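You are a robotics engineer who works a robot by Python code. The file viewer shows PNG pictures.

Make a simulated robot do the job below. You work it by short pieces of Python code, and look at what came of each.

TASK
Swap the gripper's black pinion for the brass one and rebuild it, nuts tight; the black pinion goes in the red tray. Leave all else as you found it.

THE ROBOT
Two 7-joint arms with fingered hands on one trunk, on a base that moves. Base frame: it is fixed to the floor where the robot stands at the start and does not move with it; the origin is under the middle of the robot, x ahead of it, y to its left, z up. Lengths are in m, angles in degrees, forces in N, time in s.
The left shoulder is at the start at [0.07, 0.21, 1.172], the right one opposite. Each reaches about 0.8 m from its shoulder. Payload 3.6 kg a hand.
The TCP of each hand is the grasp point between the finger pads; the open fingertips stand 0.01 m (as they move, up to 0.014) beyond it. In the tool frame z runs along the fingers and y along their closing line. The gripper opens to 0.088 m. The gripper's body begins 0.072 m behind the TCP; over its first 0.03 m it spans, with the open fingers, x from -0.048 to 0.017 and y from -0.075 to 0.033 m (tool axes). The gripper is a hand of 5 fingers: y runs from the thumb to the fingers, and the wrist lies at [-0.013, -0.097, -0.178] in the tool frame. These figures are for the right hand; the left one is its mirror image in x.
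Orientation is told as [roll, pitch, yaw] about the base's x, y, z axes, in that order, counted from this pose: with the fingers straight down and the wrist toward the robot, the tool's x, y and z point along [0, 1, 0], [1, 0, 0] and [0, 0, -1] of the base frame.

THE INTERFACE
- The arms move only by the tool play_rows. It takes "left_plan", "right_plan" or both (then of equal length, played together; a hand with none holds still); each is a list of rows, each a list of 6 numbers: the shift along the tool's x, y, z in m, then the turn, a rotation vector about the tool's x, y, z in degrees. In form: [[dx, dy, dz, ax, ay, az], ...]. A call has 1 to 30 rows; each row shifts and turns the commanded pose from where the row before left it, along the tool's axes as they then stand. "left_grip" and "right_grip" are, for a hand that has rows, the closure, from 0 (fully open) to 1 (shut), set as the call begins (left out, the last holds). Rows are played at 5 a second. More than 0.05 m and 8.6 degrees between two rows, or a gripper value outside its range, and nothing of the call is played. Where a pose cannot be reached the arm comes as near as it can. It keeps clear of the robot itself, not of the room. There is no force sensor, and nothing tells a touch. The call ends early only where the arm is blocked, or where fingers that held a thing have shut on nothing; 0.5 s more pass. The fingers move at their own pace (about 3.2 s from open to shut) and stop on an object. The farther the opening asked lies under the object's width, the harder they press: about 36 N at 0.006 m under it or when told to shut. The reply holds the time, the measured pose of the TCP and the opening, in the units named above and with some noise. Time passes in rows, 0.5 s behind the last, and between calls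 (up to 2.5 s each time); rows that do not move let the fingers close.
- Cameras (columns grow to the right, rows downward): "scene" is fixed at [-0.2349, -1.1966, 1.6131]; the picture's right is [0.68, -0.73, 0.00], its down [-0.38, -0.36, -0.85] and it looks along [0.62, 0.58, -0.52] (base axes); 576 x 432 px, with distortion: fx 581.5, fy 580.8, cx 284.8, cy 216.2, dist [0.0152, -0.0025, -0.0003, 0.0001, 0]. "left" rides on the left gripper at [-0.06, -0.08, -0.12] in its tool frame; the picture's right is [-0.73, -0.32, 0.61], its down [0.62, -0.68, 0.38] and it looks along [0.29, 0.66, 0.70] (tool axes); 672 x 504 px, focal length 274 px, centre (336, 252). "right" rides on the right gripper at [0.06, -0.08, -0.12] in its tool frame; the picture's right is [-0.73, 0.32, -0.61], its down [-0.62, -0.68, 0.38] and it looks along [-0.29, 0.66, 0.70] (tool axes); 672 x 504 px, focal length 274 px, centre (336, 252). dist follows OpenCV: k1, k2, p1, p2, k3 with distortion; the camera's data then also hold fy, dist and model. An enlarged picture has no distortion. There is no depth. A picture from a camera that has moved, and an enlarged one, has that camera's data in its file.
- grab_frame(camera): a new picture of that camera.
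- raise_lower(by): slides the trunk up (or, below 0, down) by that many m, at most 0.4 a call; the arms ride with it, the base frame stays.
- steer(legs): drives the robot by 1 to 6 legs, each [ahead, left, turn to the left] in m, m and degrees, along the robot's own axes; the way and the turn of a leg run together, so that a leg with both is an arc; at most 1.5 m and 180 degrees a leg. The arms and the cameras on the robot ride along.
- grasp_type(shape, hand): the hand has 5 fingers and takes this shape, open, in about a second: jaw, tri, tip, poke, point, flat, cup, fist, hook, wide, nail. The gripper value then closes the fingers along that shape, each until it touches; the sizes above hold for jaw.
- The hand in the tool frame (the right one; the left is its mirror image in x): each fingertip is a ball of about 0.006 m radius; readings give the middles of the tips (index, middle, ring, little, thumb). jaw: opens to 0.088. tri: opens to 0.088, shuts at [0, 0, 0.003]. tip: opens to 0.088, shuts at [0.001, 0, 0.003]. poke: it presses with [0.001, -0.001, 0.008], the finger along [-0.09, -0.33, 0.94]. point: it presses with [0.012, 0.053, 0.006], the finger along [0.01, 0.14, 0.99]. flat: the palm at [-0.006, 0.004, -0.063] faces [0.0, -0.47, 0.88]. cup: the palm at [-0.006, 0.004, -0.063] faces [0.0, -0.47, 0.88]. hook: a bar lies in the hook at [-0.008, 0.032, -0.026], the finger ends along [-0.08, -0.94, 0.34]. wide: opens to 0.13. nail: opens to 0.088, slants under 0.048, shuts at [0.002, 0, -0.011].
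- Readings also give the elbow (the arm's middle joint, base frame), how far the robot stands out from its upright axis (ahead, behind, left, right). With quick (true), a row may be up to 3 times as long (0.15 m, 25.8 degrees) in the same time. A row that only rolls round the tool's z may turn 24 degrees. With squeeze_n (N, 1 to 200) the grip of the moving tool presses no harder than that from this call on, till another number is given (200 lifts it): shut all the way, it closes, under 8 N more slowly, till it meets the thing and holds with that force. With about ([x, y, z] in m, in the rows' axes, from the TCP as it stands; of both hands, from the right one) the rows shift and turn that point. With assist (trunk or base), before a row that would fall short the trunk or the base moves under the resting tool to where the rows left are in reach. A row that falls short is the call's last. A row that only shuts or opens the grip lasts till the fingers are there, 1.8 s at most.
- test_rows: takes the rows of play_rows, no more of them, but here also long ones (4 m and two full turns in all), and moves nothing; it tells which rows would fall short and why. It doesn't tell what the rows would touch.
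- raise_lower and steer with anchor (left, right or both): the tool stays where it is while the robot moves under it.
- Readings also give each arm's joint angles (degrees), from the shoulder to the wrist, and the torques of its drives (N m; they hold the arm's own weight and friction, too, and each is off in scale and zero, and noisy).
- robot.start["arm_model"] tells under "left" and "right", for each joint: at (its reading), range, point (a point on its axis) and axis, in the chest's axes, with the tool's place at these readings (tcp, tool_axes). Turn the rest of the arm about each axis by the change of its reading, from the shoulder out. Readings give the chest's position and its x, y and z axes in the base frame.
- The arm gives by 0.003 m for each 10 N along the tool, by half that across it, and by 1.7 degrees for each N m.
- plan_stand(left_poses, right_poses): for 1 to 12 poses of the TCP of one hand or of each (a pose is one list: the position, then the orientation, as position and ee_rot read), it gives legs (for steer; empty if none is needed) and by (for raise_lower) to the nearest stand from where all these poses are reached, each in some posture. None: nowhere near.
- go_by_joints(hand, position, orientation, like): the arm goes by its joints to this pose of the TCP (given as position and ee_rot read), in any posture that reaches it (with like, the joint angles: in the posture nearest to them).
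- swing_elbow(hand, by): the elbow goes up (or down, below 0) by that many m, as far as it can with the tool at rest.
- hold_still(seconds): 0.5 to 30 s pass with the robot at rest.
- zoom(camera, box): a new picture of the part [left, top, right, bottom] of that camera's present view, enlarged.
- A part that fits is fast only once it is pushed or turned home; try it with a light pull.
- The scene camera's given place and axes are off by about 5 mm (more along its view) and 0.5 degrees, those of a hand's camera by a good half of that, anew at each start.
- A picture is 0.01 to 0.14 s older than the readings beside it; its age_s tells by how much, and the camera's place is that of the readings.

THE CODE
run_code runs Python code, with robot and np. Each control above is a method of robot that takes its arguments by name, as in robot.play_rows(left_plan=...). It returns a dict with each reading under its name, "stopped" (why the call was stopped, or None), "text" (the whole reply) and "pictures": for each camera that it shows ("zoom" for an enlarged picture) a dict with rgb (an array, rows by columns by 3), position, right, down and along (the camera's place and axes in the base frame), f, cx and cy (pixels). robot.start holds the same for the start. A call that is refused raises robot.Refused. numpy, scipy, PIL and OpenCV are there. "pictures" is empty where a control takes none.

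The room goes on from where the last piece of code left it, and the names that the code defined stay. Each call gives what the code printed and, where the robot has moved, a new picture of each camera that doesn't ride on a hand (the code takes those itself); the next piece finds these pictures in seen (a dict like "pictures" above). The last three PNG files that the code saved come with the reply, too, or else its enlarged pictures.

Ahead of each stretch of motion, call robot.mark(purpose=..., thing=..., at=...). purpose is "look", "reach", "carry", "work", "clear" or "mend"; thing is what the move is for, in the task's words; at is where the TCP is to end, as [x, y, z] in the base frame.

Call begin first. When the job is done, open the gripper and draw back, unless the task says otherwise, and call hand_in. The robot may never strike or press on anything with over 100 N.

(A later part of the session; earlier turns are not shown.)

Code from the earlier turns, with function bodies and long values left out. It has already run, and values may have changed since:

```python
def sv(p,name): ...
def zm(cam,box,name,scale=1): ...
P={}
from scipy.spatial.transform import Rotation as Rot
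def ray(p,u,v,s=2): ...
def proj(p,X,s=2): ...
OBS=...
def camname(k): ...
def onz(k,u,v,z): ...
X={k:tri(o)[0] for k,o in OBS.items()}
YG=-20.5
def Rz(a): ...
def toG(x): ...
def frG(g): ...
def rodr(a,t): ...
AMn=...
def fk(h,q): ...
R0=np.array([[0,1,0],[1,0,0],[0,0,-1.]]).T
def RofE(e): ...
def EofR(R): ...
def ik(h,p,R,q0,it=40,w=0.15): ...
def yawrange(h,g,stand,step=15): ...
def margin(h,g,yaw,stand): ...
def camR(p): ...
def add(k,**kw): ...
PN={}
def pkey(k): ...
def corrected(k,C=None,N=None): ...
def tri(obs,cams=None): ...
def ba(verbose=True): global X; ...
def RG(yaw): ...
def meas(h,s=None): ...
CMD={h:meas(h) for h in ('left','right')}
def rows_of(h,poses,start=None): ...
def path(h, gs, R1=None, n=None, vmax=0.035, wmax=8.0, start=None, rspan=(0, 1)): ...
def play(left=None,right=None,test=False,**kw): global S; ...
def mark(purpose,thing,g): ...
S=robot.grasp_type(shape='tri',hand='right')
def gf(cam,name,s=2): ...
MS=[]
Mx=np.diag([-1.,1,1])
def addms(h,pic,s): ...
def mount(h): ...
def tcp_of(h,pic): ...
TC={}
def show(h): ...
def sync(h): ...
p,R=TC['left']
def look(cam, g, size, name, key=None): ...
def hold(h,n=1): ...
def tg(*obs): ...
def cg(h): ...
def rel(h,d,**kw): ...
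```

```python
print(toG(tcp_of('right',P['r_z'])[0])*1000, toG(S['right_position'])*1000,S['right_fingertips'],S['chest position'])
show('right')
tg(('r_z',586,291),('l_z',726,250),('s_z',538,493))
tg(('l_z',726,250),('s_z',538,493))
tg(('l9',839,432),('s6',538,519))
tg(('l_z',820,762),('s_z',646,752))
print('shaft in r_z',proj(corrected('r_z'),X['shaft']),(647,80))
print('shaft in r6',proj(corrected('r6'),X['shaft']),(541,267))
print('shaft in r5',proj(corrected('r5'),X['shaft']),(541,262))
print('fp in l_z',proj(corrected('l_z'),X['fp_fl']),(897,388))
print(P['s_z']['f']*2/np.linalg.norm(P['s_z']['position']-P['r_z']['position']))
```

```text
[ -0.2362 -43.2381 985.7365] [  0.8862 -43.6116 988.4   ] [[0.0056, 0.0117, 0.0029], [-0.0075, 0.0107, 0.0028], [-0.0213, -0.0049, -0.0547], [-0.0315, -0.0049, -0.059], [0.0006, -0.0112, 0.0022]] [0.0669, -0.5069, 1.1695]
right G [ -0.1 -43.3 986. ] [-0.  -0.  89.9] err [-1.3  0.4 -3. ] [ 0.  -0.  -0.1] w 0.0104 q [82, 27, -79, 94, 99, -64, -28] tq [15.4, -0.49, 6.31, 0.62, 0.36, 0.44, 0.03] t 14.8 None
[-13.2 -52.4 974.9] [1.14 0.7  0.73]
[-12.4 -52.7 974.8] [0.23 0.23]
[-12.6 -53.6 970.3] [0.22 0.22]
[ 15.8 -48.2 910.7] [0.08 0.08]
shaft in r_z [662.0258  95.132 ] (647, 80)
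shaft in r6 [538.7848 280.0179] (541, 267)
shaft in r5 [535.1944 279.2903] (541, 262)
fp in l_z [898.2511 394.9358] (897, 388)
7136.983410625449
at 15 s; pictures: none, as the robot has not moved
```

```python
Mm=mount('right')[1]
for t,M in MS: print(np.round(t*1000,1),np.round(np.degrees(Rot.from_matrix(M@Mm.T).as_rotvec()),2))
for k in ['l3','l4','l8','l9','l_z']: print(k,P[k]['position'],P[k]['along'],P[k]['right'],P[k].get('age_s'))
for k in ['r5','r6','r_z']: print(k,P[k]['position'],P[k]['along'],P[k]['right'],P[k].get('age_s'))
print(S['text'])
```

```text
[  60.1  -80.4 -120.8] [ 0.05 -0.2  -0.14]
[  59.6  -79.  -122.2] [0.01 0.07 0.03]
[  58.9  -79.8 -120.5] [-0.08  0.03  0.09]
[  59.   -80.4 -121.1] [ 0.02  0.08 -0.02]
[  59.6  -79.  -122.2] [0.01 0.07 0.03]
[  60.1  -80.4 -120.8] [ 0.05 -0.2  -0.14]
[  58.5  -78.8 -123.1] [-0.04 -0.03 -0.01]
[  58.4  -78.6 -123.2] [ 0.02  0.   -0.02]
[  60.5  -79.  -118.8] [-0.02  0.08  0.08]
[  60.5  -79.  -118.8] [-0.02  0.08  0.08]
l3 [ 0.4186 -0.3847  1.1503] [ 0.5399 -0.4769 -0.6936] [-0.7922 -0.0093 -0.6102] 0.026
l4 [ 0.4186 -0.3847  1.1503] [ 0.5399 -0.4769 -0.6936] [-0.7922 -0.0093 -0.6102] 0.026
l8 [ 0.4184 -0.3846  1.1504] [ 0.5398 -0.477  -0.6935] [-0.7922 -0.0092 -0.6103] 0.038
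l9 [ 0.4185 -0.3846  1.1504] [ 0.5398 -0.477  -0.6935] [-0.7922 -0.0093 -0.6102] 0.037
l_z [ 0.4186 -0.3848  1.1504] [ 0.5398 -0.477  -0.6936] [-0.7922 -0.0092 -0.6102] 0.019
r5 [ 0.446  -0.7105  1.1046] [ 0.5029  0.5118 -0.6965] [0.7917 0.0504 0.6089] 0.032
r6 [ 0.4461 -0.7106  1.1046] [ 0.5026  0.5125 -0.6962] [0.7918 0.0502 0.6087] 0.03
r_z [ 0.4456 -0.7095  1.1071] [ 0.5028  0.5124 -0.6962] [0.7925 0.0481 0.6078] 0.046
clock: 14.8
left_position: [0.5062, -0.432, 1.0287]
left_ee_rot: [0.2, -0.2, -65.4]
left_width: 0.088
left_shape: jaw
left_fingertips: [[-0.0047, 0.0489, 0.0027], [0.01, 0.0494, 0.0031], [0.0235, 0.0495, -0.0001], [0.0361, 0.0478, -0.0166], [0.0001, -0.0493, 0.0005]]
left_joint angles: [124.8, 84.5, -116.9, 137.2, 92.1, -56.2, 9.0]
left_joint torques: [7.52, -4.51, 7.12, -1.38, -0.26, 0.63, 0.28]
left_elbow: [0.361, -0.0711, 1.1879]
right_position: [0.5301, -0.6567, 0.9884]
right_ee_rot: [-0.1, 0.0, 69.5]
right_width: 0.0104
right_shape: tri
right_fingertips: [[0.0056, 0.0117, 0.0029], [-0.0075, 0.0107, 0.0028], [-0.0213, -0.0049, -0.0547], [-0.0315, -0.0049, -0.059], [0.0006, -0.0112, 0.0022]]
right_joint angles: [81.8, 27.3, -79.4, 94.0, 99.2, -63.7, -27.5]
right_joint torques: [15.4, -0.49, 6.31, 0.62, 0.36, 0.44, 0.03]
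right_elbow: [0.2795, -0.9368, 1.1333]
right joints allow a turn about the tool's z of: [160.0, -50.0]
trunk travel left (down, up): [-0.707, 0.233]
robot x, y, heading: [0.0629, -0.5093, -20.6]
stands out: [0.551, 0.267, 0.581, 0.392]
chest position: [0.0669, -0.5069, 1.1695]
chest axes: [[0.9358, -0.3524, -0.0026], [0.3524, 0.9358, -0.0009], [0.0028, -0.0001, 1.0]]
at 15 s; pictures: none, as the robot has not moved
```

```python
MS[:]=[MS[i] for i in (0,1,2,3,6,8)]
LOG={'left':[],'right':[]}
def show(h):
    pic=robot.grab_frame(camera=h)['pictures'][h]; P[h[0]+'_now']=pic
    pc,Rc=CMD[h]; new=not LOG[h] or np.linalg.norm(LOG[h][-1][0]-pc)>1e-4 or np.abs(LOG[h][-1][1]-Rc).max()>1e-3
    if new: addms(h,pic,S)
    p1,R1=tcp_of(h,pic); p2,R2=meas(h)
    p=(p1+p2)/2; R=Rot.from_matrix([R1,R2]).mean().as_matrix(); TC[h]=(p,R)
    e=(p-pc)@Rz(YG)*1000; er=np.degrees(Rot.from_matrix(R@Rc.T).as_rotvec())@Rz(YG)
    if new: LOG[h].append((pc,Rc,e,er))
    print(h,'cmd',np.round(toG(pc)*1000,1),np.round(EofR(Rz(-YG)@Rc),1),'err tcp',np.round((p2-pc)@Rz(YG)*1000,1),'cam',np.round((p1-pc)@Rz(YG)*1000,1),'rot',np.round(er,1),'w',S[h+'_width'],'\n   q',np.round(S[h+'_joint angles']).astype(int).tolist(),'tq',S[h+'_joint torques'],'t',S['clock'],S['stopped'],S.get(h+" joints allow a turn about the tool's z of"))
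mark('mend',"pad of the right finger",cg('right')+[0,0,-.010])
play(right=rel('right',[0,0,-.010],n=5))
look('left',[0.01,-.05,.95],.13,'b.png'); look('scene',[0,-.044,.975],.1,'c.png')
def RGt(yaw,tu=0,tv=0):
    # yaw, then the wrist leaned toward +u by tu and toward +v by tv degrees
    return Rz(YG)@Rot.from_rotvec(np.radians([-tv,tu,0])).as_matrix()@Rz(yaw)@R0
def marg(h,g,R):
    c=np.array(S['chest position']); A=np.array(S['chest axes']).T; out=[]
    for q0 in (S[h+'_joint angles'],[110,40,-100,100,60,-60,60],[70,20,-90,100,0,-50,120]):
        q,e,pts=ik(h,A.T@(frG(g)-c),A.T@R,q0,60)
        out.append((int(min((q-AMn[h]['rng'][:,0]).min(),(AMn[h]['rng'][:,1]-q).min())) if e<1e-3 else -9,np.round(q).astype(int).tolist()))
    return max(out)
for g in ([-.024,.053,.924],[.08,-.236,.842],[.08,-.321,.842],[.024,-.057,.924]):
    for yaw,tu in ((-90,-15),(-90,-25),(90,-40),(90,15)): print(g,yaw,tu,marg('right',g,RGt(yaw,tu)))
```

```text
right cmd [  1.2 -43.7 979. ] [ 0.  0. 90.] err tcp [1.  1.4 3.5] cam [-0.7  1.4  2.3] rot [ 0.2 -0.2 -0. ] w 0.0105 
   q [82, 28, -81, 94, 99, -62, -28] tq [10.87, -0.06, 3.07, -0.54, -0.4, 0.0, -0.16] t 16.1 None [160.0, -50.0]
[-0.024, 0.053, 0.924] -90 -15 (-9, [112, -23, -135, 63, 118, -81, 172])
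[-0.024, 0.053, 0.924] -90 -25 (-9, [115, -23, -135, 71, 113, -81, 172])
[-0.024, 0.053, 0.924] 90 -40 (32, [92, 13, -111, 112, 27, -46, 27])
[-0.024, 0.053, 0.924] 90 15 (24, [101, 3, -123, 73, -25, 43, 130])
[0.08, -0.236, 0.842] -90 -15 (2, [101, 10, -140, 83, 82, -75, 169])
[0.08, -0.236, 0.842] -90 -25 (-9, [94, 17, -130, 89, 63, -81, 172])
[0.08, -0.236, 0.842] 90 -40 (46, [57, 54, -79, 97, 81, -25, -69])
[0.08, -0.236, 0.842] 90 15 (5, [82, 23, -114, 39, -32, 76, 95])
[0.08, -0.321, 0.842] -90 -15 (5, [100, 25, -137, 88, 71, -76, 165])
[0.08, -0.321, 0.842] -90 -25 (-9, [94, 32, -128, 94, 55, -81, 172])
[0.08, -0.321, 0.842] 90 -40 (50, [48, 61, -66, 91, 104, -30, -97])
[0.08, -0.321, 0.842] 90 15 (-9, [79, 24, -118, 22, -27, 81, 83])
[0.024, -0.057, 0.924] -90 -15 (0, [115, -18, -139, 78, 112, -80, 172])
[0.024, -0.057, 0.924] -90 -25 (-9, [122, -23, -146, 84, 114, -69, 172])
[0.024, -0.057, 0.924] 90 -40 (29, [85, 35, -103, 114, 36, -37, 2])
[0.024, -0.057, 0.924] 90 15 (26, [97, 17, -119, 71, -31, 54, 122])
at 16 s; pictures: scene, b.png, c.png
```

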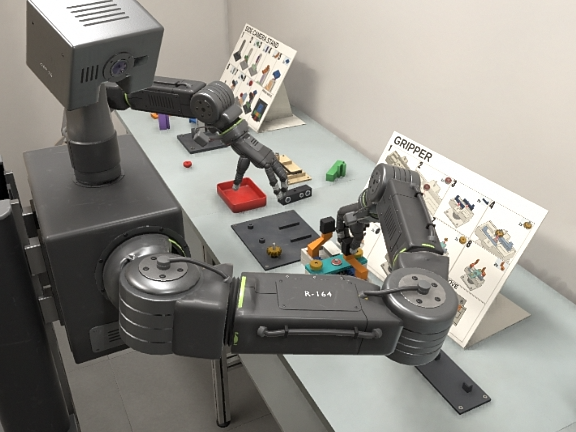

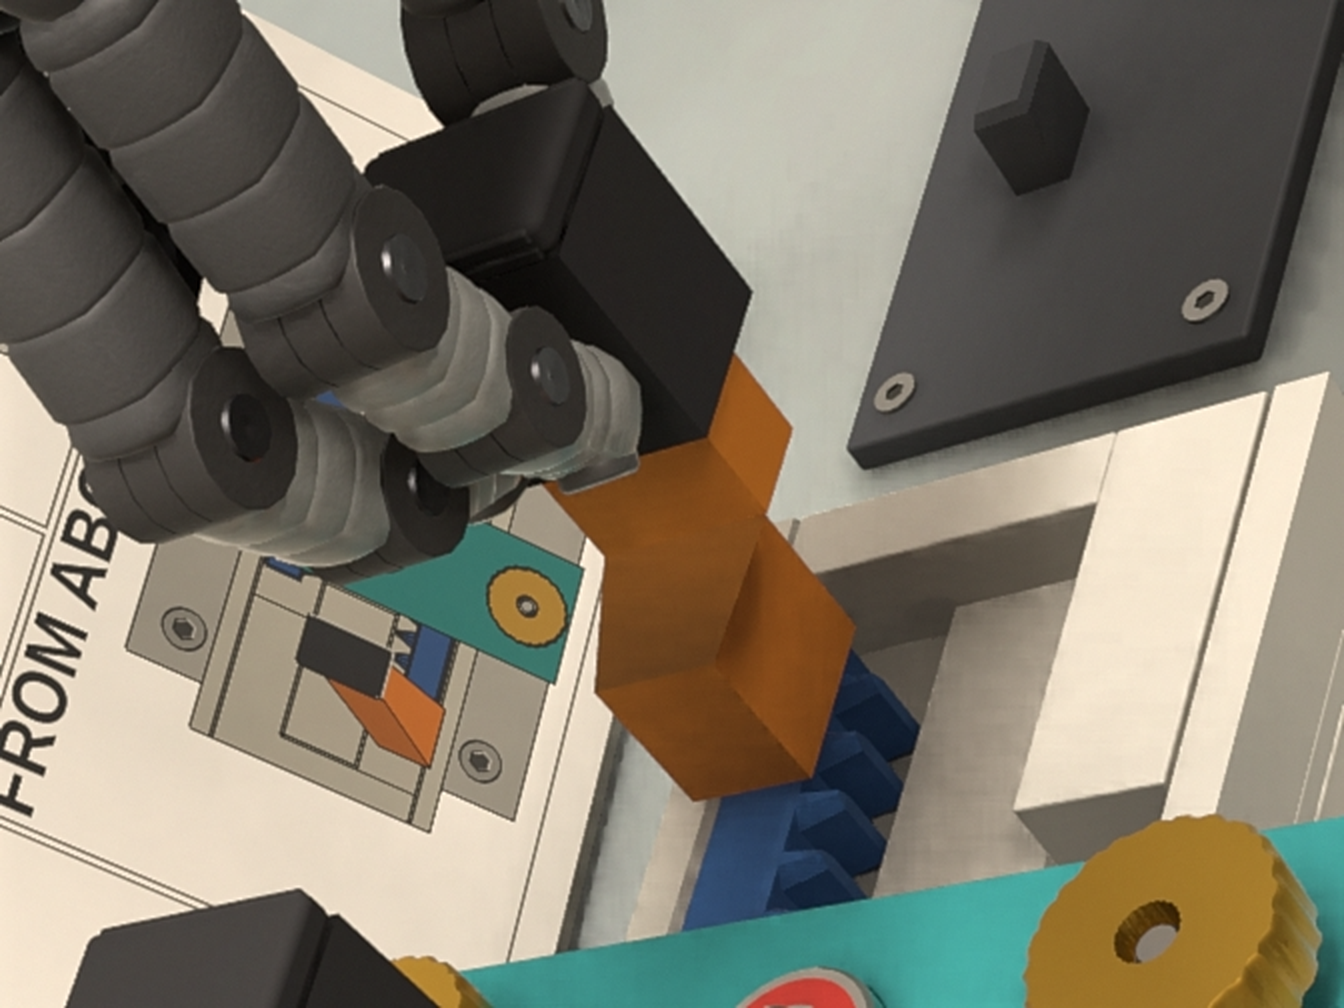

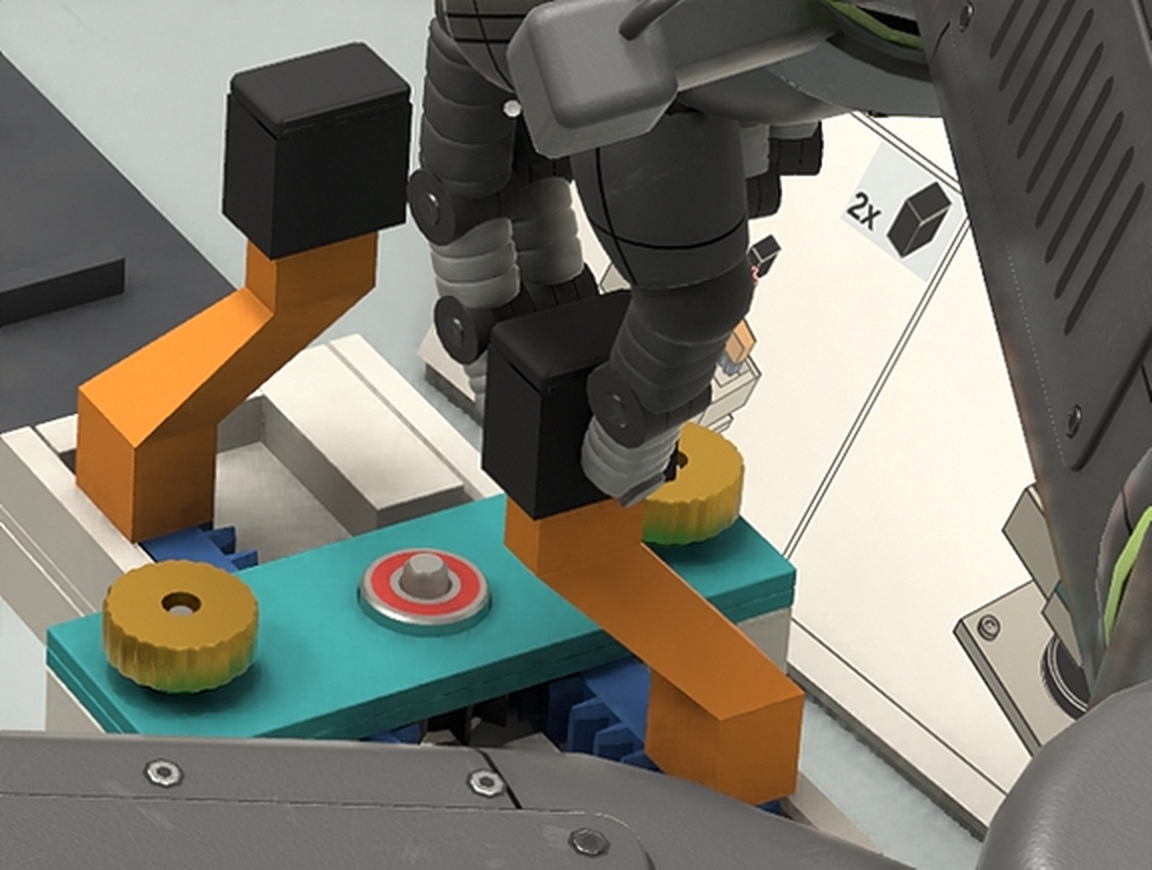

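```python
LOG['right'].clear()
SN=np.array([.0007]*3+[np.radians(.07)]*3); PN.clear()
ba()
for g in ([.08,-.321,.842],[.024,-.057,.924]):
    for tv in (-35,-45): print(g,tv,marg('right',g,RGt(0,0,tv)))
RL=RGt(90,-45)
p1=path('right',[[0,-.044,1.02],[-.07,-.03,1.02],[-.08,.054,.985],[-.047,.054,.946]],RL,vmax=.025,rspan=(.15,.8))
play(right=p1,test=True)
```

```text
scene [-1.5288 -1.0952 -0.6826] [ 0.2725  0.0278 -0.4522] sd [1.71 1.74 2.35]
right [-0.366   0.8412  1.6505] [ 0.0656 -0.1666  0.1621] sd [1.15 0.97 1.49]
left [ 0.4913 -2.0082 -0.8775] [-0.1343  0.1453  0.0845] sd [1.14 0.95 1.44]
pose noise rms 0.5416136025407595
mat_nr [-81.8 161.6 826.6] [0.11 0.18 0.15 0.44 0.18 0.05]
mat_nl [-81.9 355.3 826.7] [0.14 0.1  0.25 0.22 0.08]
mat_fl [ 81.7 355.6 826.7] [0.13 0.07 0.14 0.17 0.15 0.01]
mat_fr [ 82.  161.8 826.7] [0.03 0.15 0.19]
peg1 [-50.  328.4 837.7] [0.24 0.05 0.03 0.35 0.13]
peg2 [-50.  258.4 837.7] [0.16 0.14 0.1  0.24 0.14 0.21]
bp_top [-49.9 190.6 862.3] [0.5  0.16 0.52 0.19 0.17 0.12]
nutN [-48.   -1.3 931.1] [0.08 0.3  0.16 0.26]
shaft [  0.3  -0.7 923.3] [0.6  0.5  0.14 0.12 0.21]
cov_nl [-61.5  19.5 916.7] [0.04 0.33 0.18 0.24]
cov_nr [-61.5 -22.  916.4] [0.27 0.49 0.04 0.33]
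cov_fr [ 59.9 -23.7 919. ] [0.35 0.35]
b_nl [-45.8  54.9 833.4] [0.03 0.1  0.07]
b_nr [-45.9 -57.  833.4] [0.13 0.35 0.12 0.16 0.23]
h_nl [-36.7  83.4 909.5] [0.22 0.5  0.05 0.29 0.27]
h_nr [-36.8 -86.3 909.1] [0.34 0.14 0.66 0.2  0.35]
h_fr [ 36.9 -85.8 908.4] [0.15 0.15]
fL_a [-31.7  63.8 929.9] [0.44 0.51 0.28 0.03 0.21]
fL_b [-32.1  43.3 930. ] [0.44 0.11 0.38 0.71 0.25]
fL_c [-31.5  43.6 909.9] [0.04 0.3  0.21 0.24]
fR_b [ 15.8 -66.3 929.9] [0.34 0.32 0.71 0.26]
fR_c [ 16.2 -66.2 909.3] [0.31 0.18 0.17]
fR_d [ 32.1 -65.9 929.8] [0.37 0.82 0.41 0.21]
padL_a [-13.1  48.7 969.7] [0.21 0.27 0.23]
padL_b [-13.   33.1 969.5] [0.16 0.07 0.15 0.09]
padL_c [ 13.1  32.7 970. ] [0.5 0.5]
padR_a [-13.  -35.3 969.7] [0.17 0.42 0.16 0.28]
padR_b [-13.  -51.6 969.8] [0.19 0.26 0.21 0.16 0.08]
fp_fl [  97.1 -193.6  826.8] [0.1  0.17 0.09]
fp_nl [  43.2 -193.7  826.7] [0.05 0.1  0.06]
fp_fr [  97.4 -347.3  826.6] [0.02 0.02]
fp_nr [  43.4 -347.3  826.8] [0.03 0.1  0.09]
t1_b [  75.4 -228.8  826.2] [0.2  0.14 0.11]
t2_b [  75.5 -313.6  826.2] [0.12 0.06 0.11]
t1_c [  75.9 -242.4  825.9] [0.08 0.08 0.14]
t2_c [  75.7 -327.3  826. ] [0.18 0.24 0.16]
[0.08, -0.321, 0.842] -35 (56, [62, 62, -87, 87, 99, -21, 22])
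[0.08, -0.321, 0.842] -45 (51, [40, 58, -57, 82, 111, -29, 5])
[0.024, -0.057, 0.924] -35 (30, [71, 39, -88, 113, 36, -51, 101])
[0.024, -0.057, 0.924] -45 (31, [63, 42, -82, 113, 33, -41, 103])
11 every row is in reach
right fingertips at the last pose, as now bent (base frame): [[0.521, -0.537, 0.939], [0.531, -0.541, 0.949], [0.496, -0.544, 0.999], [0.499, -0.546, 1.009], [0.518, -0.56, 0.945]]
at 16 s; pictures: scene
```

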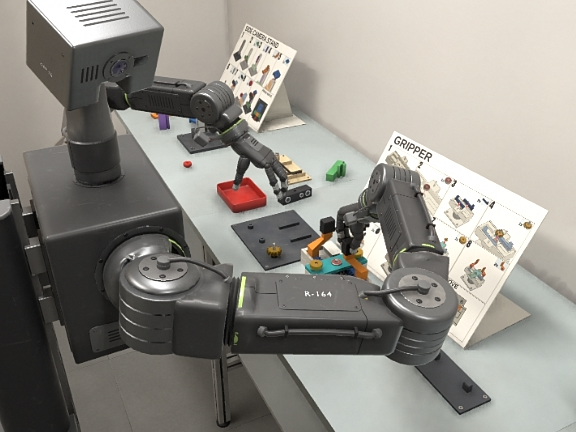

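```python
def hand_spheres(h,w):
    a=w/2+.006; ch={
    'index':[(.007,a,.003,.007),(.009,a+.007,-.008,.008),(.011,.5*a+.022,-.027,.009),(.011,.022,-.062,.01)],
    'middle':[(-.007,a,.003,.007),(-.007,a+.009,-.007,.008),(-.006,.5*a+.028,-.025,.009),(-.006,.024,-.06,.01)],
    'ring':[(-.021,-.005,-.047,.007),(-.022,-.003,-.035,.008),(-.022,.014,-.03,.009),(-.023,.02,-.062,.01)],
    'little':[(-.031,-.006,-.054,.007),(-.033,-.008,-.042,.008),(-.038,.009,-.036,.009),(-.039,.014,-.067,.01)],
    'thumb':[(0,-a,.003,.007),(.002,-.8*a-.012,-.015,.01),(.003,-.5*a-.022,-.037,.011),(.004,-.03,-.065,.014)],
    'cam':[(.06,-.085,-.13,.025),(.03,-.08,-.14,.02)],'wrist':[(-.013,-.058,-.126,.045),(-.013,-.097,-.178,.065)]}
    for i,x in enumerate((-.036,-.02,-.005,.008)): ch['palm%d'%i]=[(x,.02,-.068,.012),(x,-.05,-.105,.014)]
    out=[];nm=[]
    for k,c in ch.items():
        c=np.array(c)
        for i in range(len(c)-1):
            for t in np.linspace(0,1,5): out.append(c[i]*(1-t)+c[i+1]*t); nm.append(k+str(i))
    out=np.array(out)
    if h=='left': out[:,0]*=-1
    return out,nm
def loft(a0,a1,z0,b0,b1,z1,d=.002):
    n=[max(2,int(abs(x)/d)+1) for x in (a1[0]-a0[0],a1[1]-a0[1],z1-z0)]
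    I=np.stack(np.meshgrid(*[np.linspace(0,1,k) for k in n],indexing='ij'),-1).reshape(-1,3); I=I[((I==0)|(I==1)).any(1)]
    t=I[:,2:]; lo=np.array(a0)*(1-t)+np.array(b0)*t; hi=np.array(a1)*(1-t)+np.array(b1)*t
    return np.c_[lo+(hi-lo)*I[:,:2],z0+(z1-z0)*t]
def box(a0,a1,z0,z1,d=.002): return loft(a0,a1,z0,a0,a1,z1,d)
def cyl(c,r,z0,z1): return np.array([[c[0]+rr*np.cos(t),c[1]+rr*np.sin(t),z] for t in np.linspace(0,6.28,36) for rr in (r,r/2) for z in np.linspace(z0,z1,5)])
FL=np.r_[box((-.032,.0435),(-.016,.0638),.9095,.93),loft((-.032,.0435),(-.016,.0638),.93,(-.01,.036),(.01,.046),.957),box((-.01,.036),(.01,.046),.957,.97),box((-.013,.033),(.013,.049),.9695,.999)]
from scipy.spatial import cKDTree
OB={'fL':FL,'fR':FL*[-1,-1,1]+[0,-.004,0],'house':box((-.037,-.086),(.037,.084),.88,.909,.003),'cover':box((-.0615,-.022),(.0615,.0195),.909,.9167),'nutN':cyl((-.048,-.0013),.014,.918,.931),'nutF':cyl((.048,-.0013),.014,.918,.931),
 'board':np.array([[.146-(v+.238)*.078+t*.15,v+t*.012,.824+t*.26] for v in np.linspace(-.238,.181,60) for t in np.linspace(0,1,50)]),'table':box((-.17,-.5),(.2,.6),.82,.8267,.006)}
TR={k:cKDTree(v) for k,v in OB.items()}
def clear(h,poses,w,skip=()):
    sp,nm=hand_spheres(h,w); out=[]
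    for p,R in poses:
        c=toG(sp[:,:3]@R.T+p); b=min((float((d:=t.query(c)[0]-sp[:,3]).min()),k,nm[d.argmin()]) for k,t in TR.items() if k not in skip)
        out.append('%.0f:%s/%s'%(b[0]*1000,b[1],b[2]))
    print(' '.join(out))
p1=path('right',[[0,-.044,1.015],[-.07,-.035,1.01],[-.075,.054,.975],[-.047,.0548,.946]],RL,vmax=.02,rspan=(.15,.8))
clear('right',p1,.034)
gL=np.array([-.0238-.002,.0548,.9225+.002])
clear('right',path('right',[gL],start=p1[-1],n=4),.034)
sp,nm=hand_spheres('right',.02); c=toG(sp[:,:3]@RL.T+frG(gL))
for k in ('fL','fR','nutN','house'):
    d=TR[k].query(c)[0]-sp[:,3]; print(k,{n:int(1000*min(d[i] for i in range(len(nm)) if nm[i]==n)) for n in sorted(set(nm)) if min(d[i] for i in range(len(nm)) if nm[i]==n)<.012})
```

```text
7:fR/thumb0 6:fR/thumb0 10:fR/thumb0 23:fR/thumb0 37:fR/thumb0 46:fL/middle0 45:fL/middle0 45:fL/middle0 38:nutN/thumb0 27:nutN/thumb0 19:nutN/thumb0 15:fL/thumb0
11:fL/thumb0 5:fL/thumb0 4:nutN/thumb0 1:house/index0
fL {'index0': 0, 'index1': 7, 'little0': 11, 'little1': 8, 'little2': 9, 'middle0': 0, 'middle1': 8, 'thumb0': -2, 'thumb1': 5}
fR {}
nutN {'thumb0': 9, 'thumb1': 7, 'thumb2': 10}
house {'index0': 1, 'index1': 6, 'middle0': 11, 'thumb0': 6}
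at 16 s; pictures: none, as the robot has not moved
```

```python
mark('reach',"gripper's left finger",gL)
S=robot.grasp_type(shape='tri',hand='left')
p0=rel('right',[0,0,.003],n=4)
p1=path('right',[[0,-.044,1.015],[-.07,-.035,1.01],[-.075,.054,.975],gL+[-.016,0,.016]],RL,vmax=.02,rspan=(.15,.8),start=p0[-1])
def cl(w): return float(np.clip(1-w/.088,0,1))
play(right=p0+p1,left=hold('left'),right_grip=cl(.032),left_grip=cl(.042))
look('right',[-.024,.054,.93],.11,'a.png'); look('left',[-.024,.054,.94],.13,'b.png'); look('scene',[-.024,.054,.94],.1,'c.png')
print(S['right_fingertips'],S['right_elbow'])
```

```text
left cmd [ -99.9  157.9 1029.4] [  0.1  -0.2 -44.9] err tcp [-0.5  0.4  2.2] cam [-0.6 -0.7  0.7] rot [0. 0. 0.] w 0.041 
   q [124, 84, -117, 137, 92, -56, 9] tq [7.4, -4.2, 7.42, -1.65, -0.2, 0.61, 0.28] t 22.1 None [100.0, -20.0]
right cmd [-41.8  54.8 940.5] [-45.   0.  90.] err tcp [ 2.6  0.3 -0.6] cam [ 0.7 -0.4 -1.8] rot [-0.3  0.1  0.2] w 0.0328 
   q [76, 16, -96, 117, 22, -60, 12] tq [11.83, -0.17, 5.23, 0.72, -0.44, 0.25, -0.04] t 22.1 None [90.0, -100.0]
[[0.0065, 0.0213, 0.0028], [-0.0072, 0.0212, 0.0035], [-0.0208, -0.0054, -0.0473], [-0.0296, -0.0075, -0.0523], [-0.0006, -0.0233, 0.0022]] [0.3106, -0.8845, 1.1]
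at 22 s; pictures: scene, a.png, b.png, c.png
```

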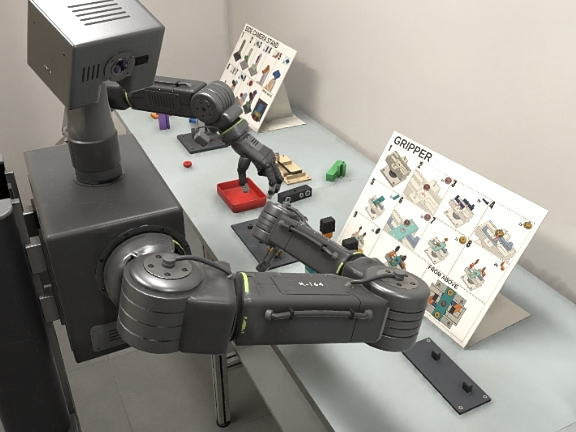

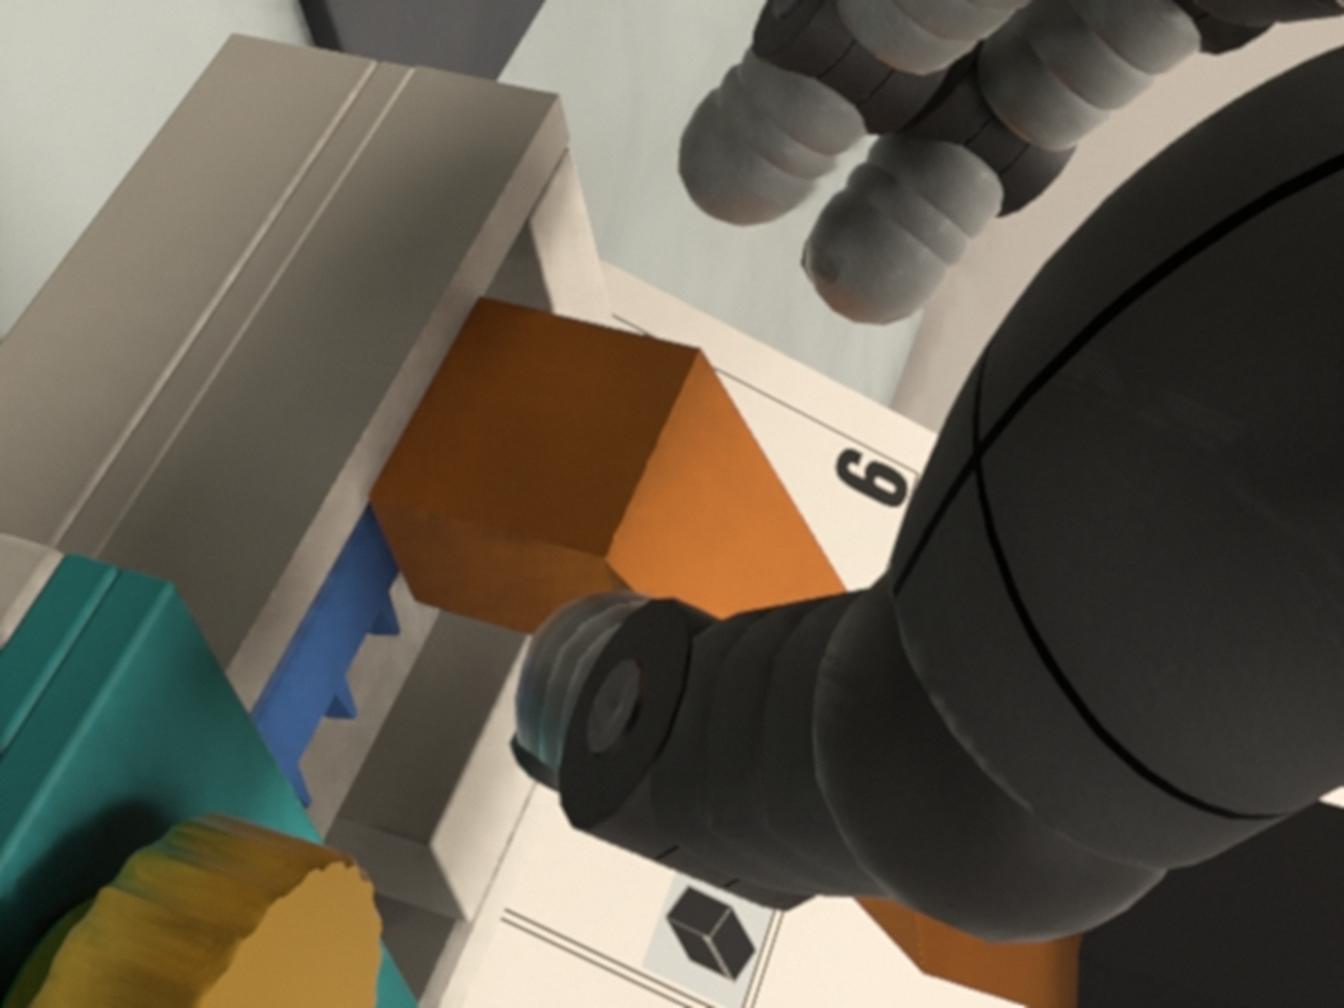

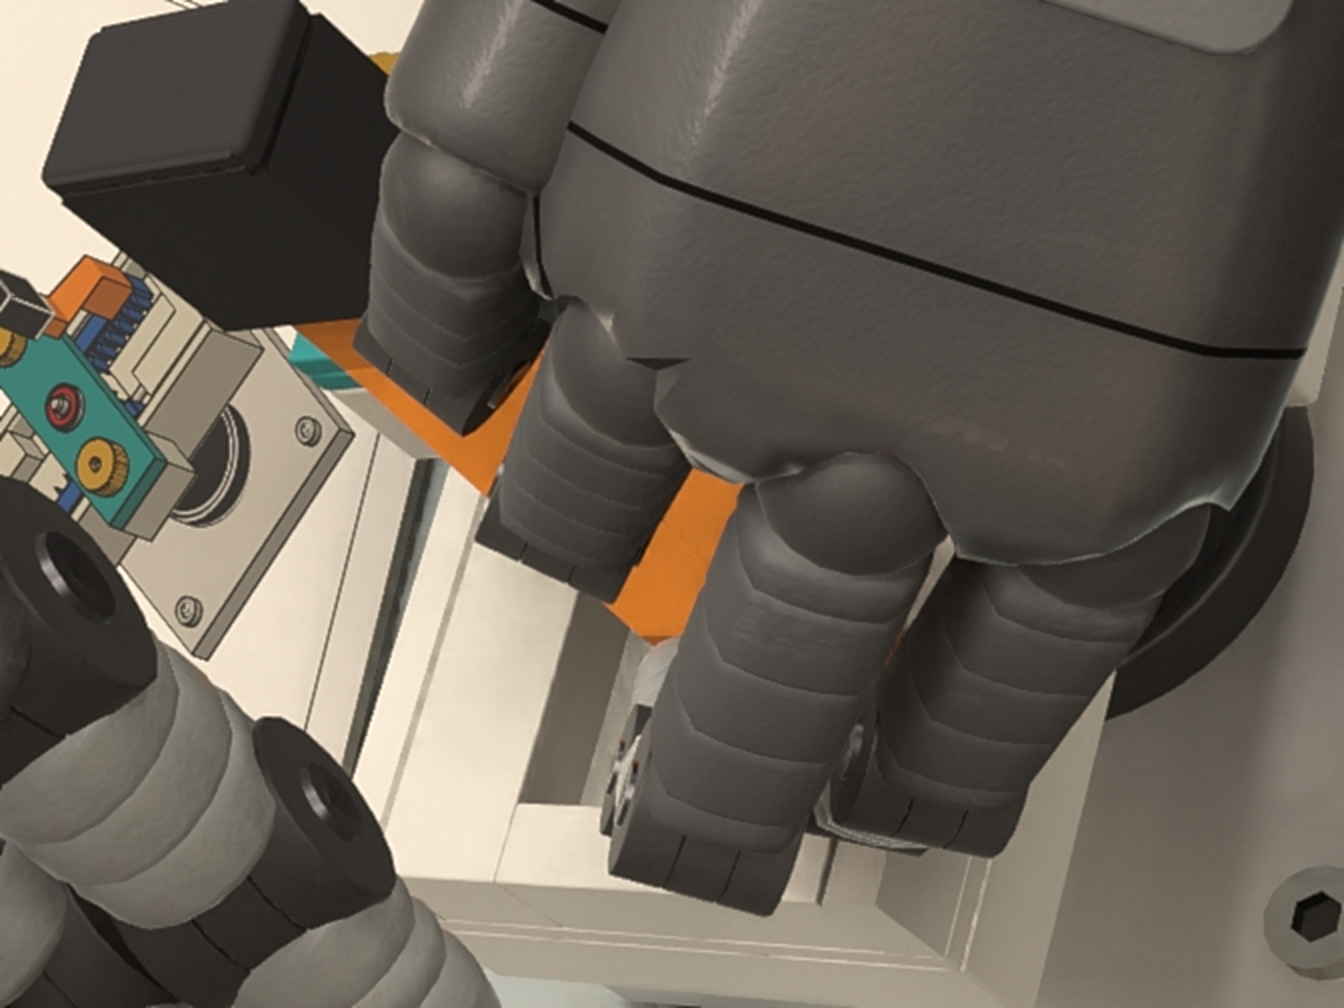

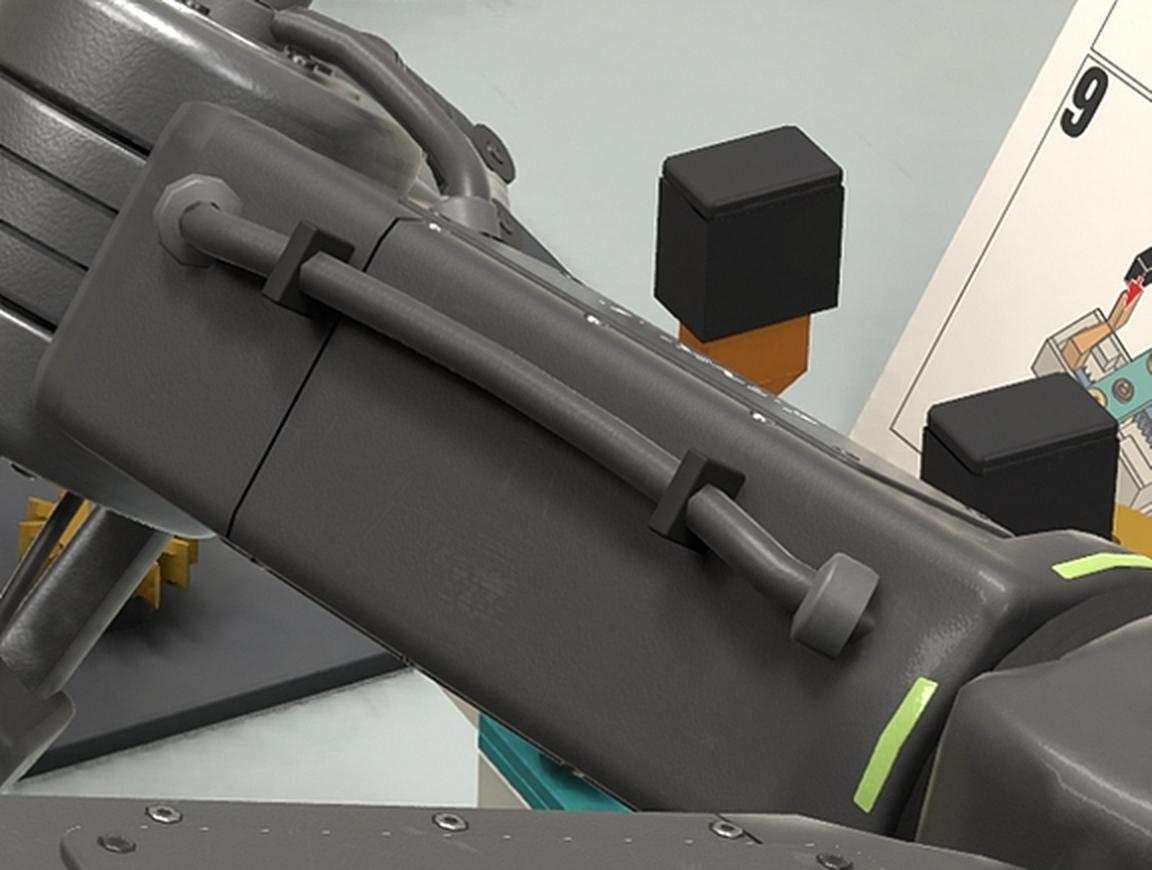

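```python
def locate(h,k,pts,rot=False):
    # pts: [(world point,u,v)]; returns the TCP error against the commanded pose, as seen by the hand camera
    c=corrected(k,N={}); A=np.zeros((3,3));b=np.zeros(3);Ms=[]
    for x,u,v in pts:
        o,d=ray(c,u,v);M=np.eye(3)-np.outer(d,d);A+=M;b+=M@(x-o);Ms.append((M,x-o))
    p1,_=tcp_of(h,P[k]); prior=(meas(h)[0]-p1)/2; lam=(0.2/0.8)**2
    t=np.linalg.solve(A+lam*np.eye(3),b+lam*prior)
    PN[pkey(k)]=np.r_[camR(P[k]).T@t,0,0,0]
    e=(p1+t-CMD[h][0])@Rz(YG)
    print('seen err',np.round(e*1000,1),'res',np.round([np.linalg.norm(M@(y-t))*1000 for M,y in Ms],2)); return e
P['r7']=P['r_z']
add('r7',fL_a=(699,349),fL_b=(606,559),fL_c=(369,496),h_nl=(558,93),cov_nl=(168,582))
locate('right','r7',[(X[n],u,v) for n in OBS for k,u,v in OBS[n] if k=='r7'])
p,R=tcp_of('right',P['r7']); print(proj(corrected('r7',N={}),np.array(S['right_fingertips'])@R.T+p))
```

```text
seen err [ 1.9 -0.3 -1.3] res [0.17 0.2  0.07 0.3  0.23]
[[ 765.2928  161.1782]
 [ 879.3382  262.9474]
 [1445.7998  476.7701]
 [1607.3616  570.3506]
 [ 628.7814  694.8348]]
at 22 s; pictures: none, as the robot has not moved
```

```python
cL=gL+[-.0017,.0003,.0017]
play(right=path('right',[cL],n=4))
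play(right=hold('right'),right_grip=1.0,squeeze_n=25)
print(S['right_fingertips'])
look('right',[-.024,.054,.925],.11,'a.png','r8'); look('left',[-.024,.054,.94],.13,'b.png'); look('scene',[-.024,.054,.94],.1,'c.png')
```

```text
right cmd [-27.5  55.1 926.2] [-45.   0.  90.] err tcp [-0.5  0.6 -2. ] cam [ 0.3 -1.5 -1.3] rot [-0.2  0.   0.1] w 0.0328 
   q [76, 16, -98, 114, 22, -57, 12] tq [11.94, -0.12, 5.52, 0.77, -0.42, 0.23, -0.04] t 23.5 None [90.0, -100.0]
right cmd [-27.5  55.1 926.2] [-45.   0.  90.] err tcp [-0.6  0.9 -2. ] cam [ 0.2 -1.2 -1.3] rot [-0.2  0.   0.1] w 0.0125 
   q [76, 16, -98, 114, 22, -57, 12] tq [12.27, -1.24, 5.52, 0.83, -0.34, 0.18, -0.01] t 25.2 None [90.0, -100.0]
[[0.006, 0.0126, 0.0033], [-0.0061, 0.0116, 0.0026], [-0.0209, -0.0056, -0.051], [-0.0299, -0.0058, -0.0555], [0.0008, -0.0149, 0.0023]]
at 28 s; pictures: scene, a.png, b.png, c.png
```

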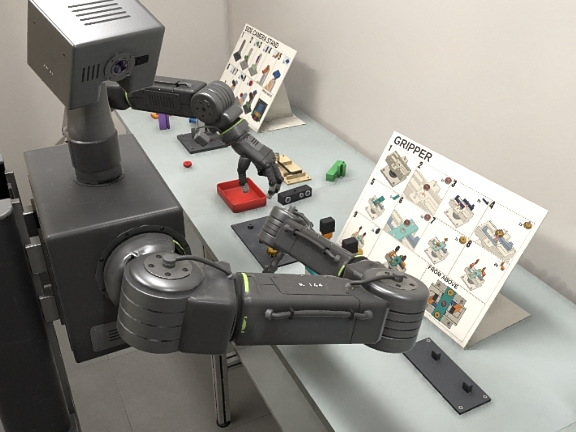

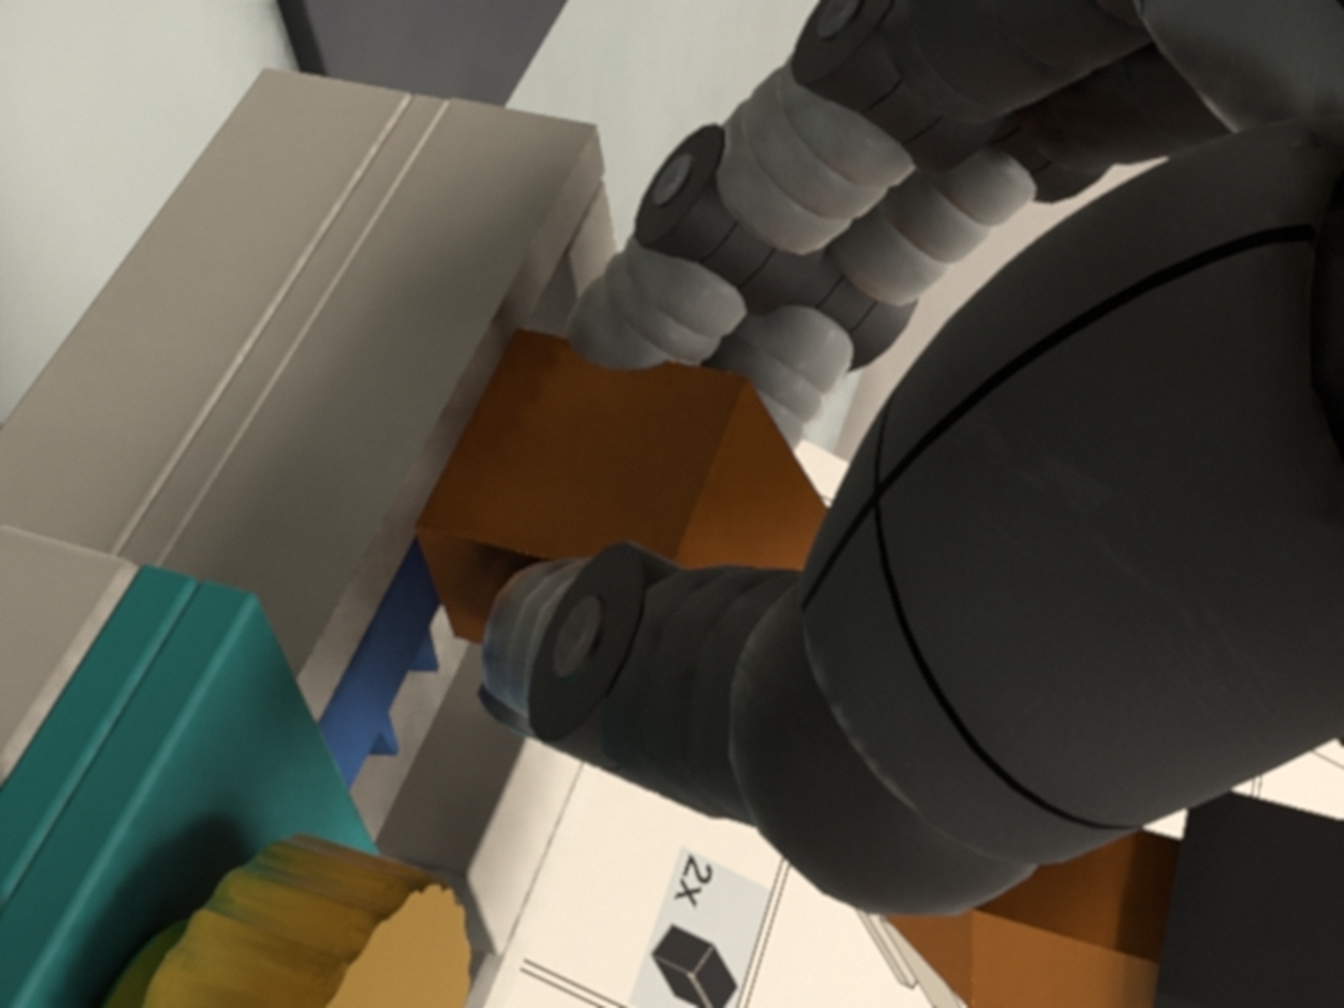

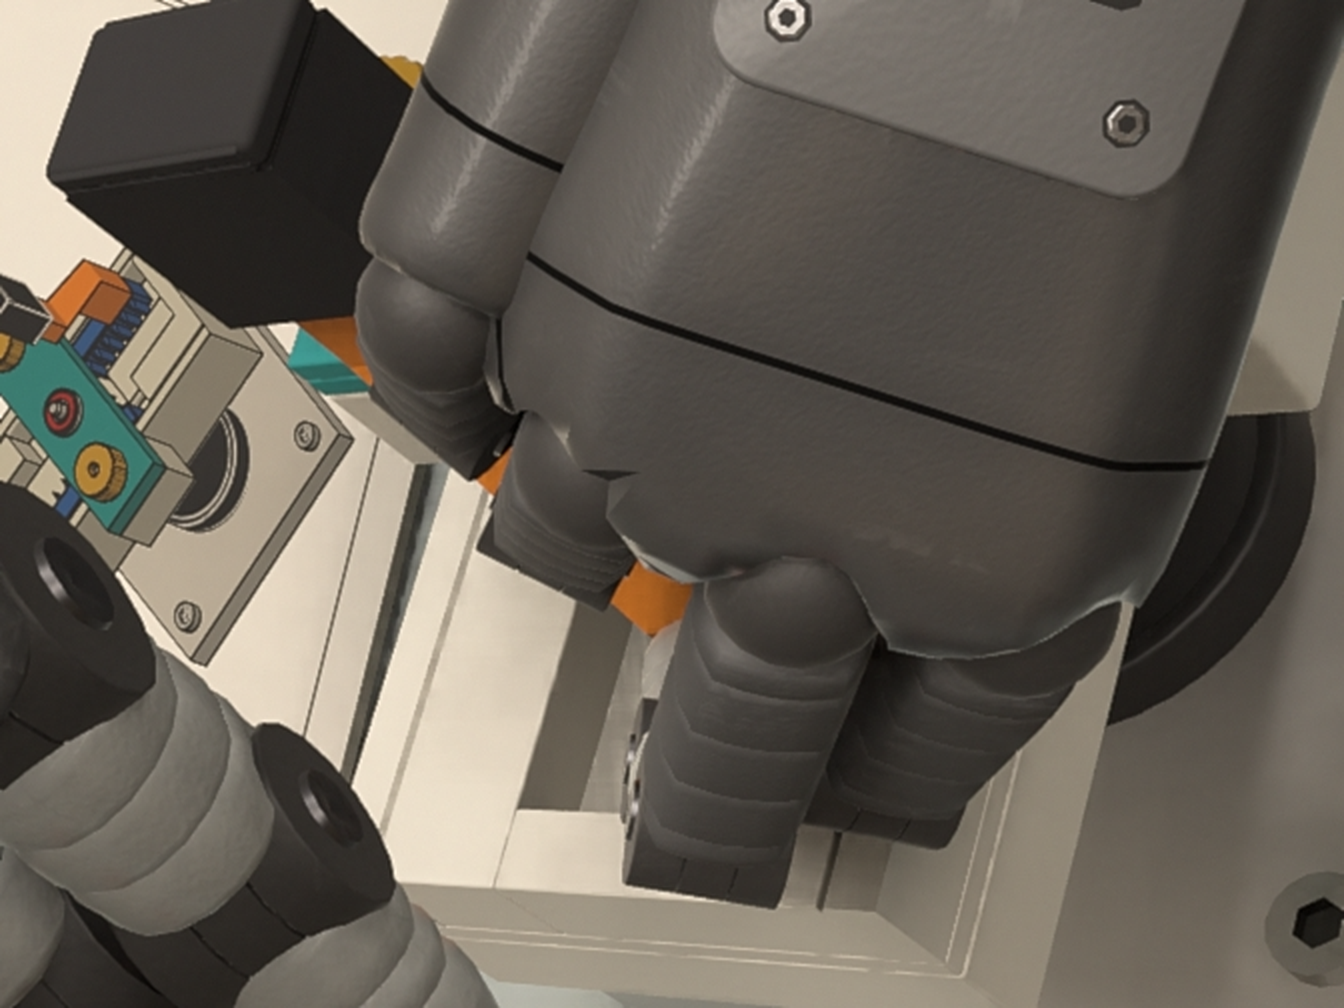

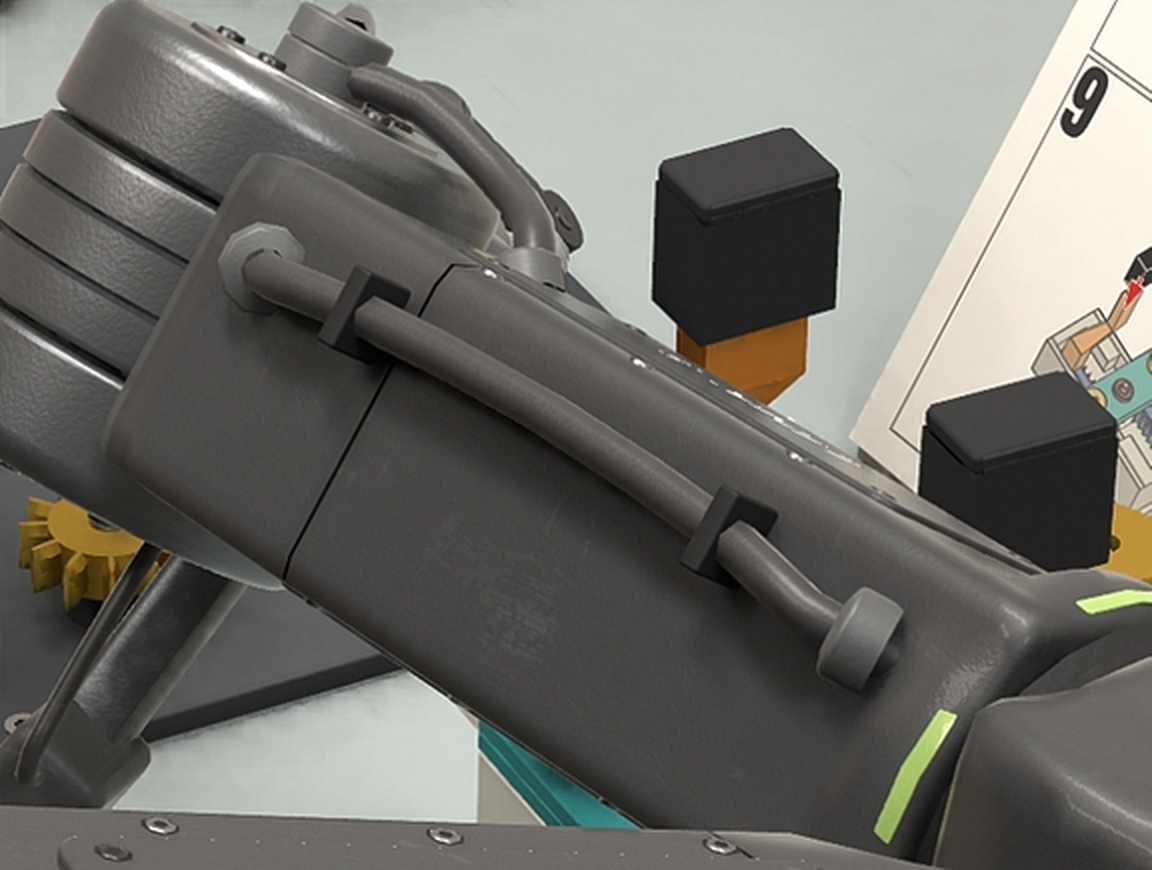

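```python
add('r8',h_nl=(594,126),cov_nl=(255,595))
locate('right','r8',[(X[n],u,v) for n in OBS for k,u,v in OBS[n] if k=='r8'])
def onu(k,u,v,val,ax=0):
    o,d=ray(corrected(k),u,v); o=toG(o); d=d@Rz(YG); return o+d*(val-o[ax])/d[ax]
for uv in [(746,375),(416,526),(520,329)]: print(onu('r8',*uv,-.0318)*1000)
def force(h,ref):
    q=S[h+'_joint angles'];x,R,pts,axs=fk(h,q);J=np.cross(axs,x-pts)
    dt=np.array(S[h+'_joint torques'])-ref; w=1/np.array([.5,.6,.3,.3,.08,.08,.05])
    F=np.linalg.lstsq(J*w[:,None],dt*w,rcond=None)[0]; F=(np.array(S['chest axes']).T@F)@Rz(YG); print('hand pushes with',np.round(F,1),'N'); return F
tq0=np.array([11.94,-.12,5.52,.77,-.42,.23,-.04])
mark('work',"gripper's left finger",cg('right')+[0,0,.03])
play(right=rel('right',[0,0,.010],n=6)); force('right',tq0)
look('right',[-.024,.054,.93],.11,'a.png'); look('scene',[-.024,.054,.94],.1,'c.png')
```

```text
seen err [-0.1 -0.4 -0.2] res [0.26 0.34]
[-31.8     63.7184 929.7454]
[-31.8     42.8643 909.5686]
[-31.8     63.3323 909.5941]
right cmd [-27.5  55.1 936.2] [-45.   0.  90.] err tcp [-0.2 -1.7 -2.7] cam [ 0.3 -0.4 -2. ] rot [-0.1  0.1  0.2] w 0.0116 
   q [77, 16, -97, 115, 23, -57, 12] tq [13.15, -0.56, 6.43, 1.38, -0.69, 0.35, -0.05] t 29.5 None [90.0, -100.0]
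hand pushes with [-1.  -0.5  3. ] N
at 30 s; pictures: scene, a.png, c.png
```

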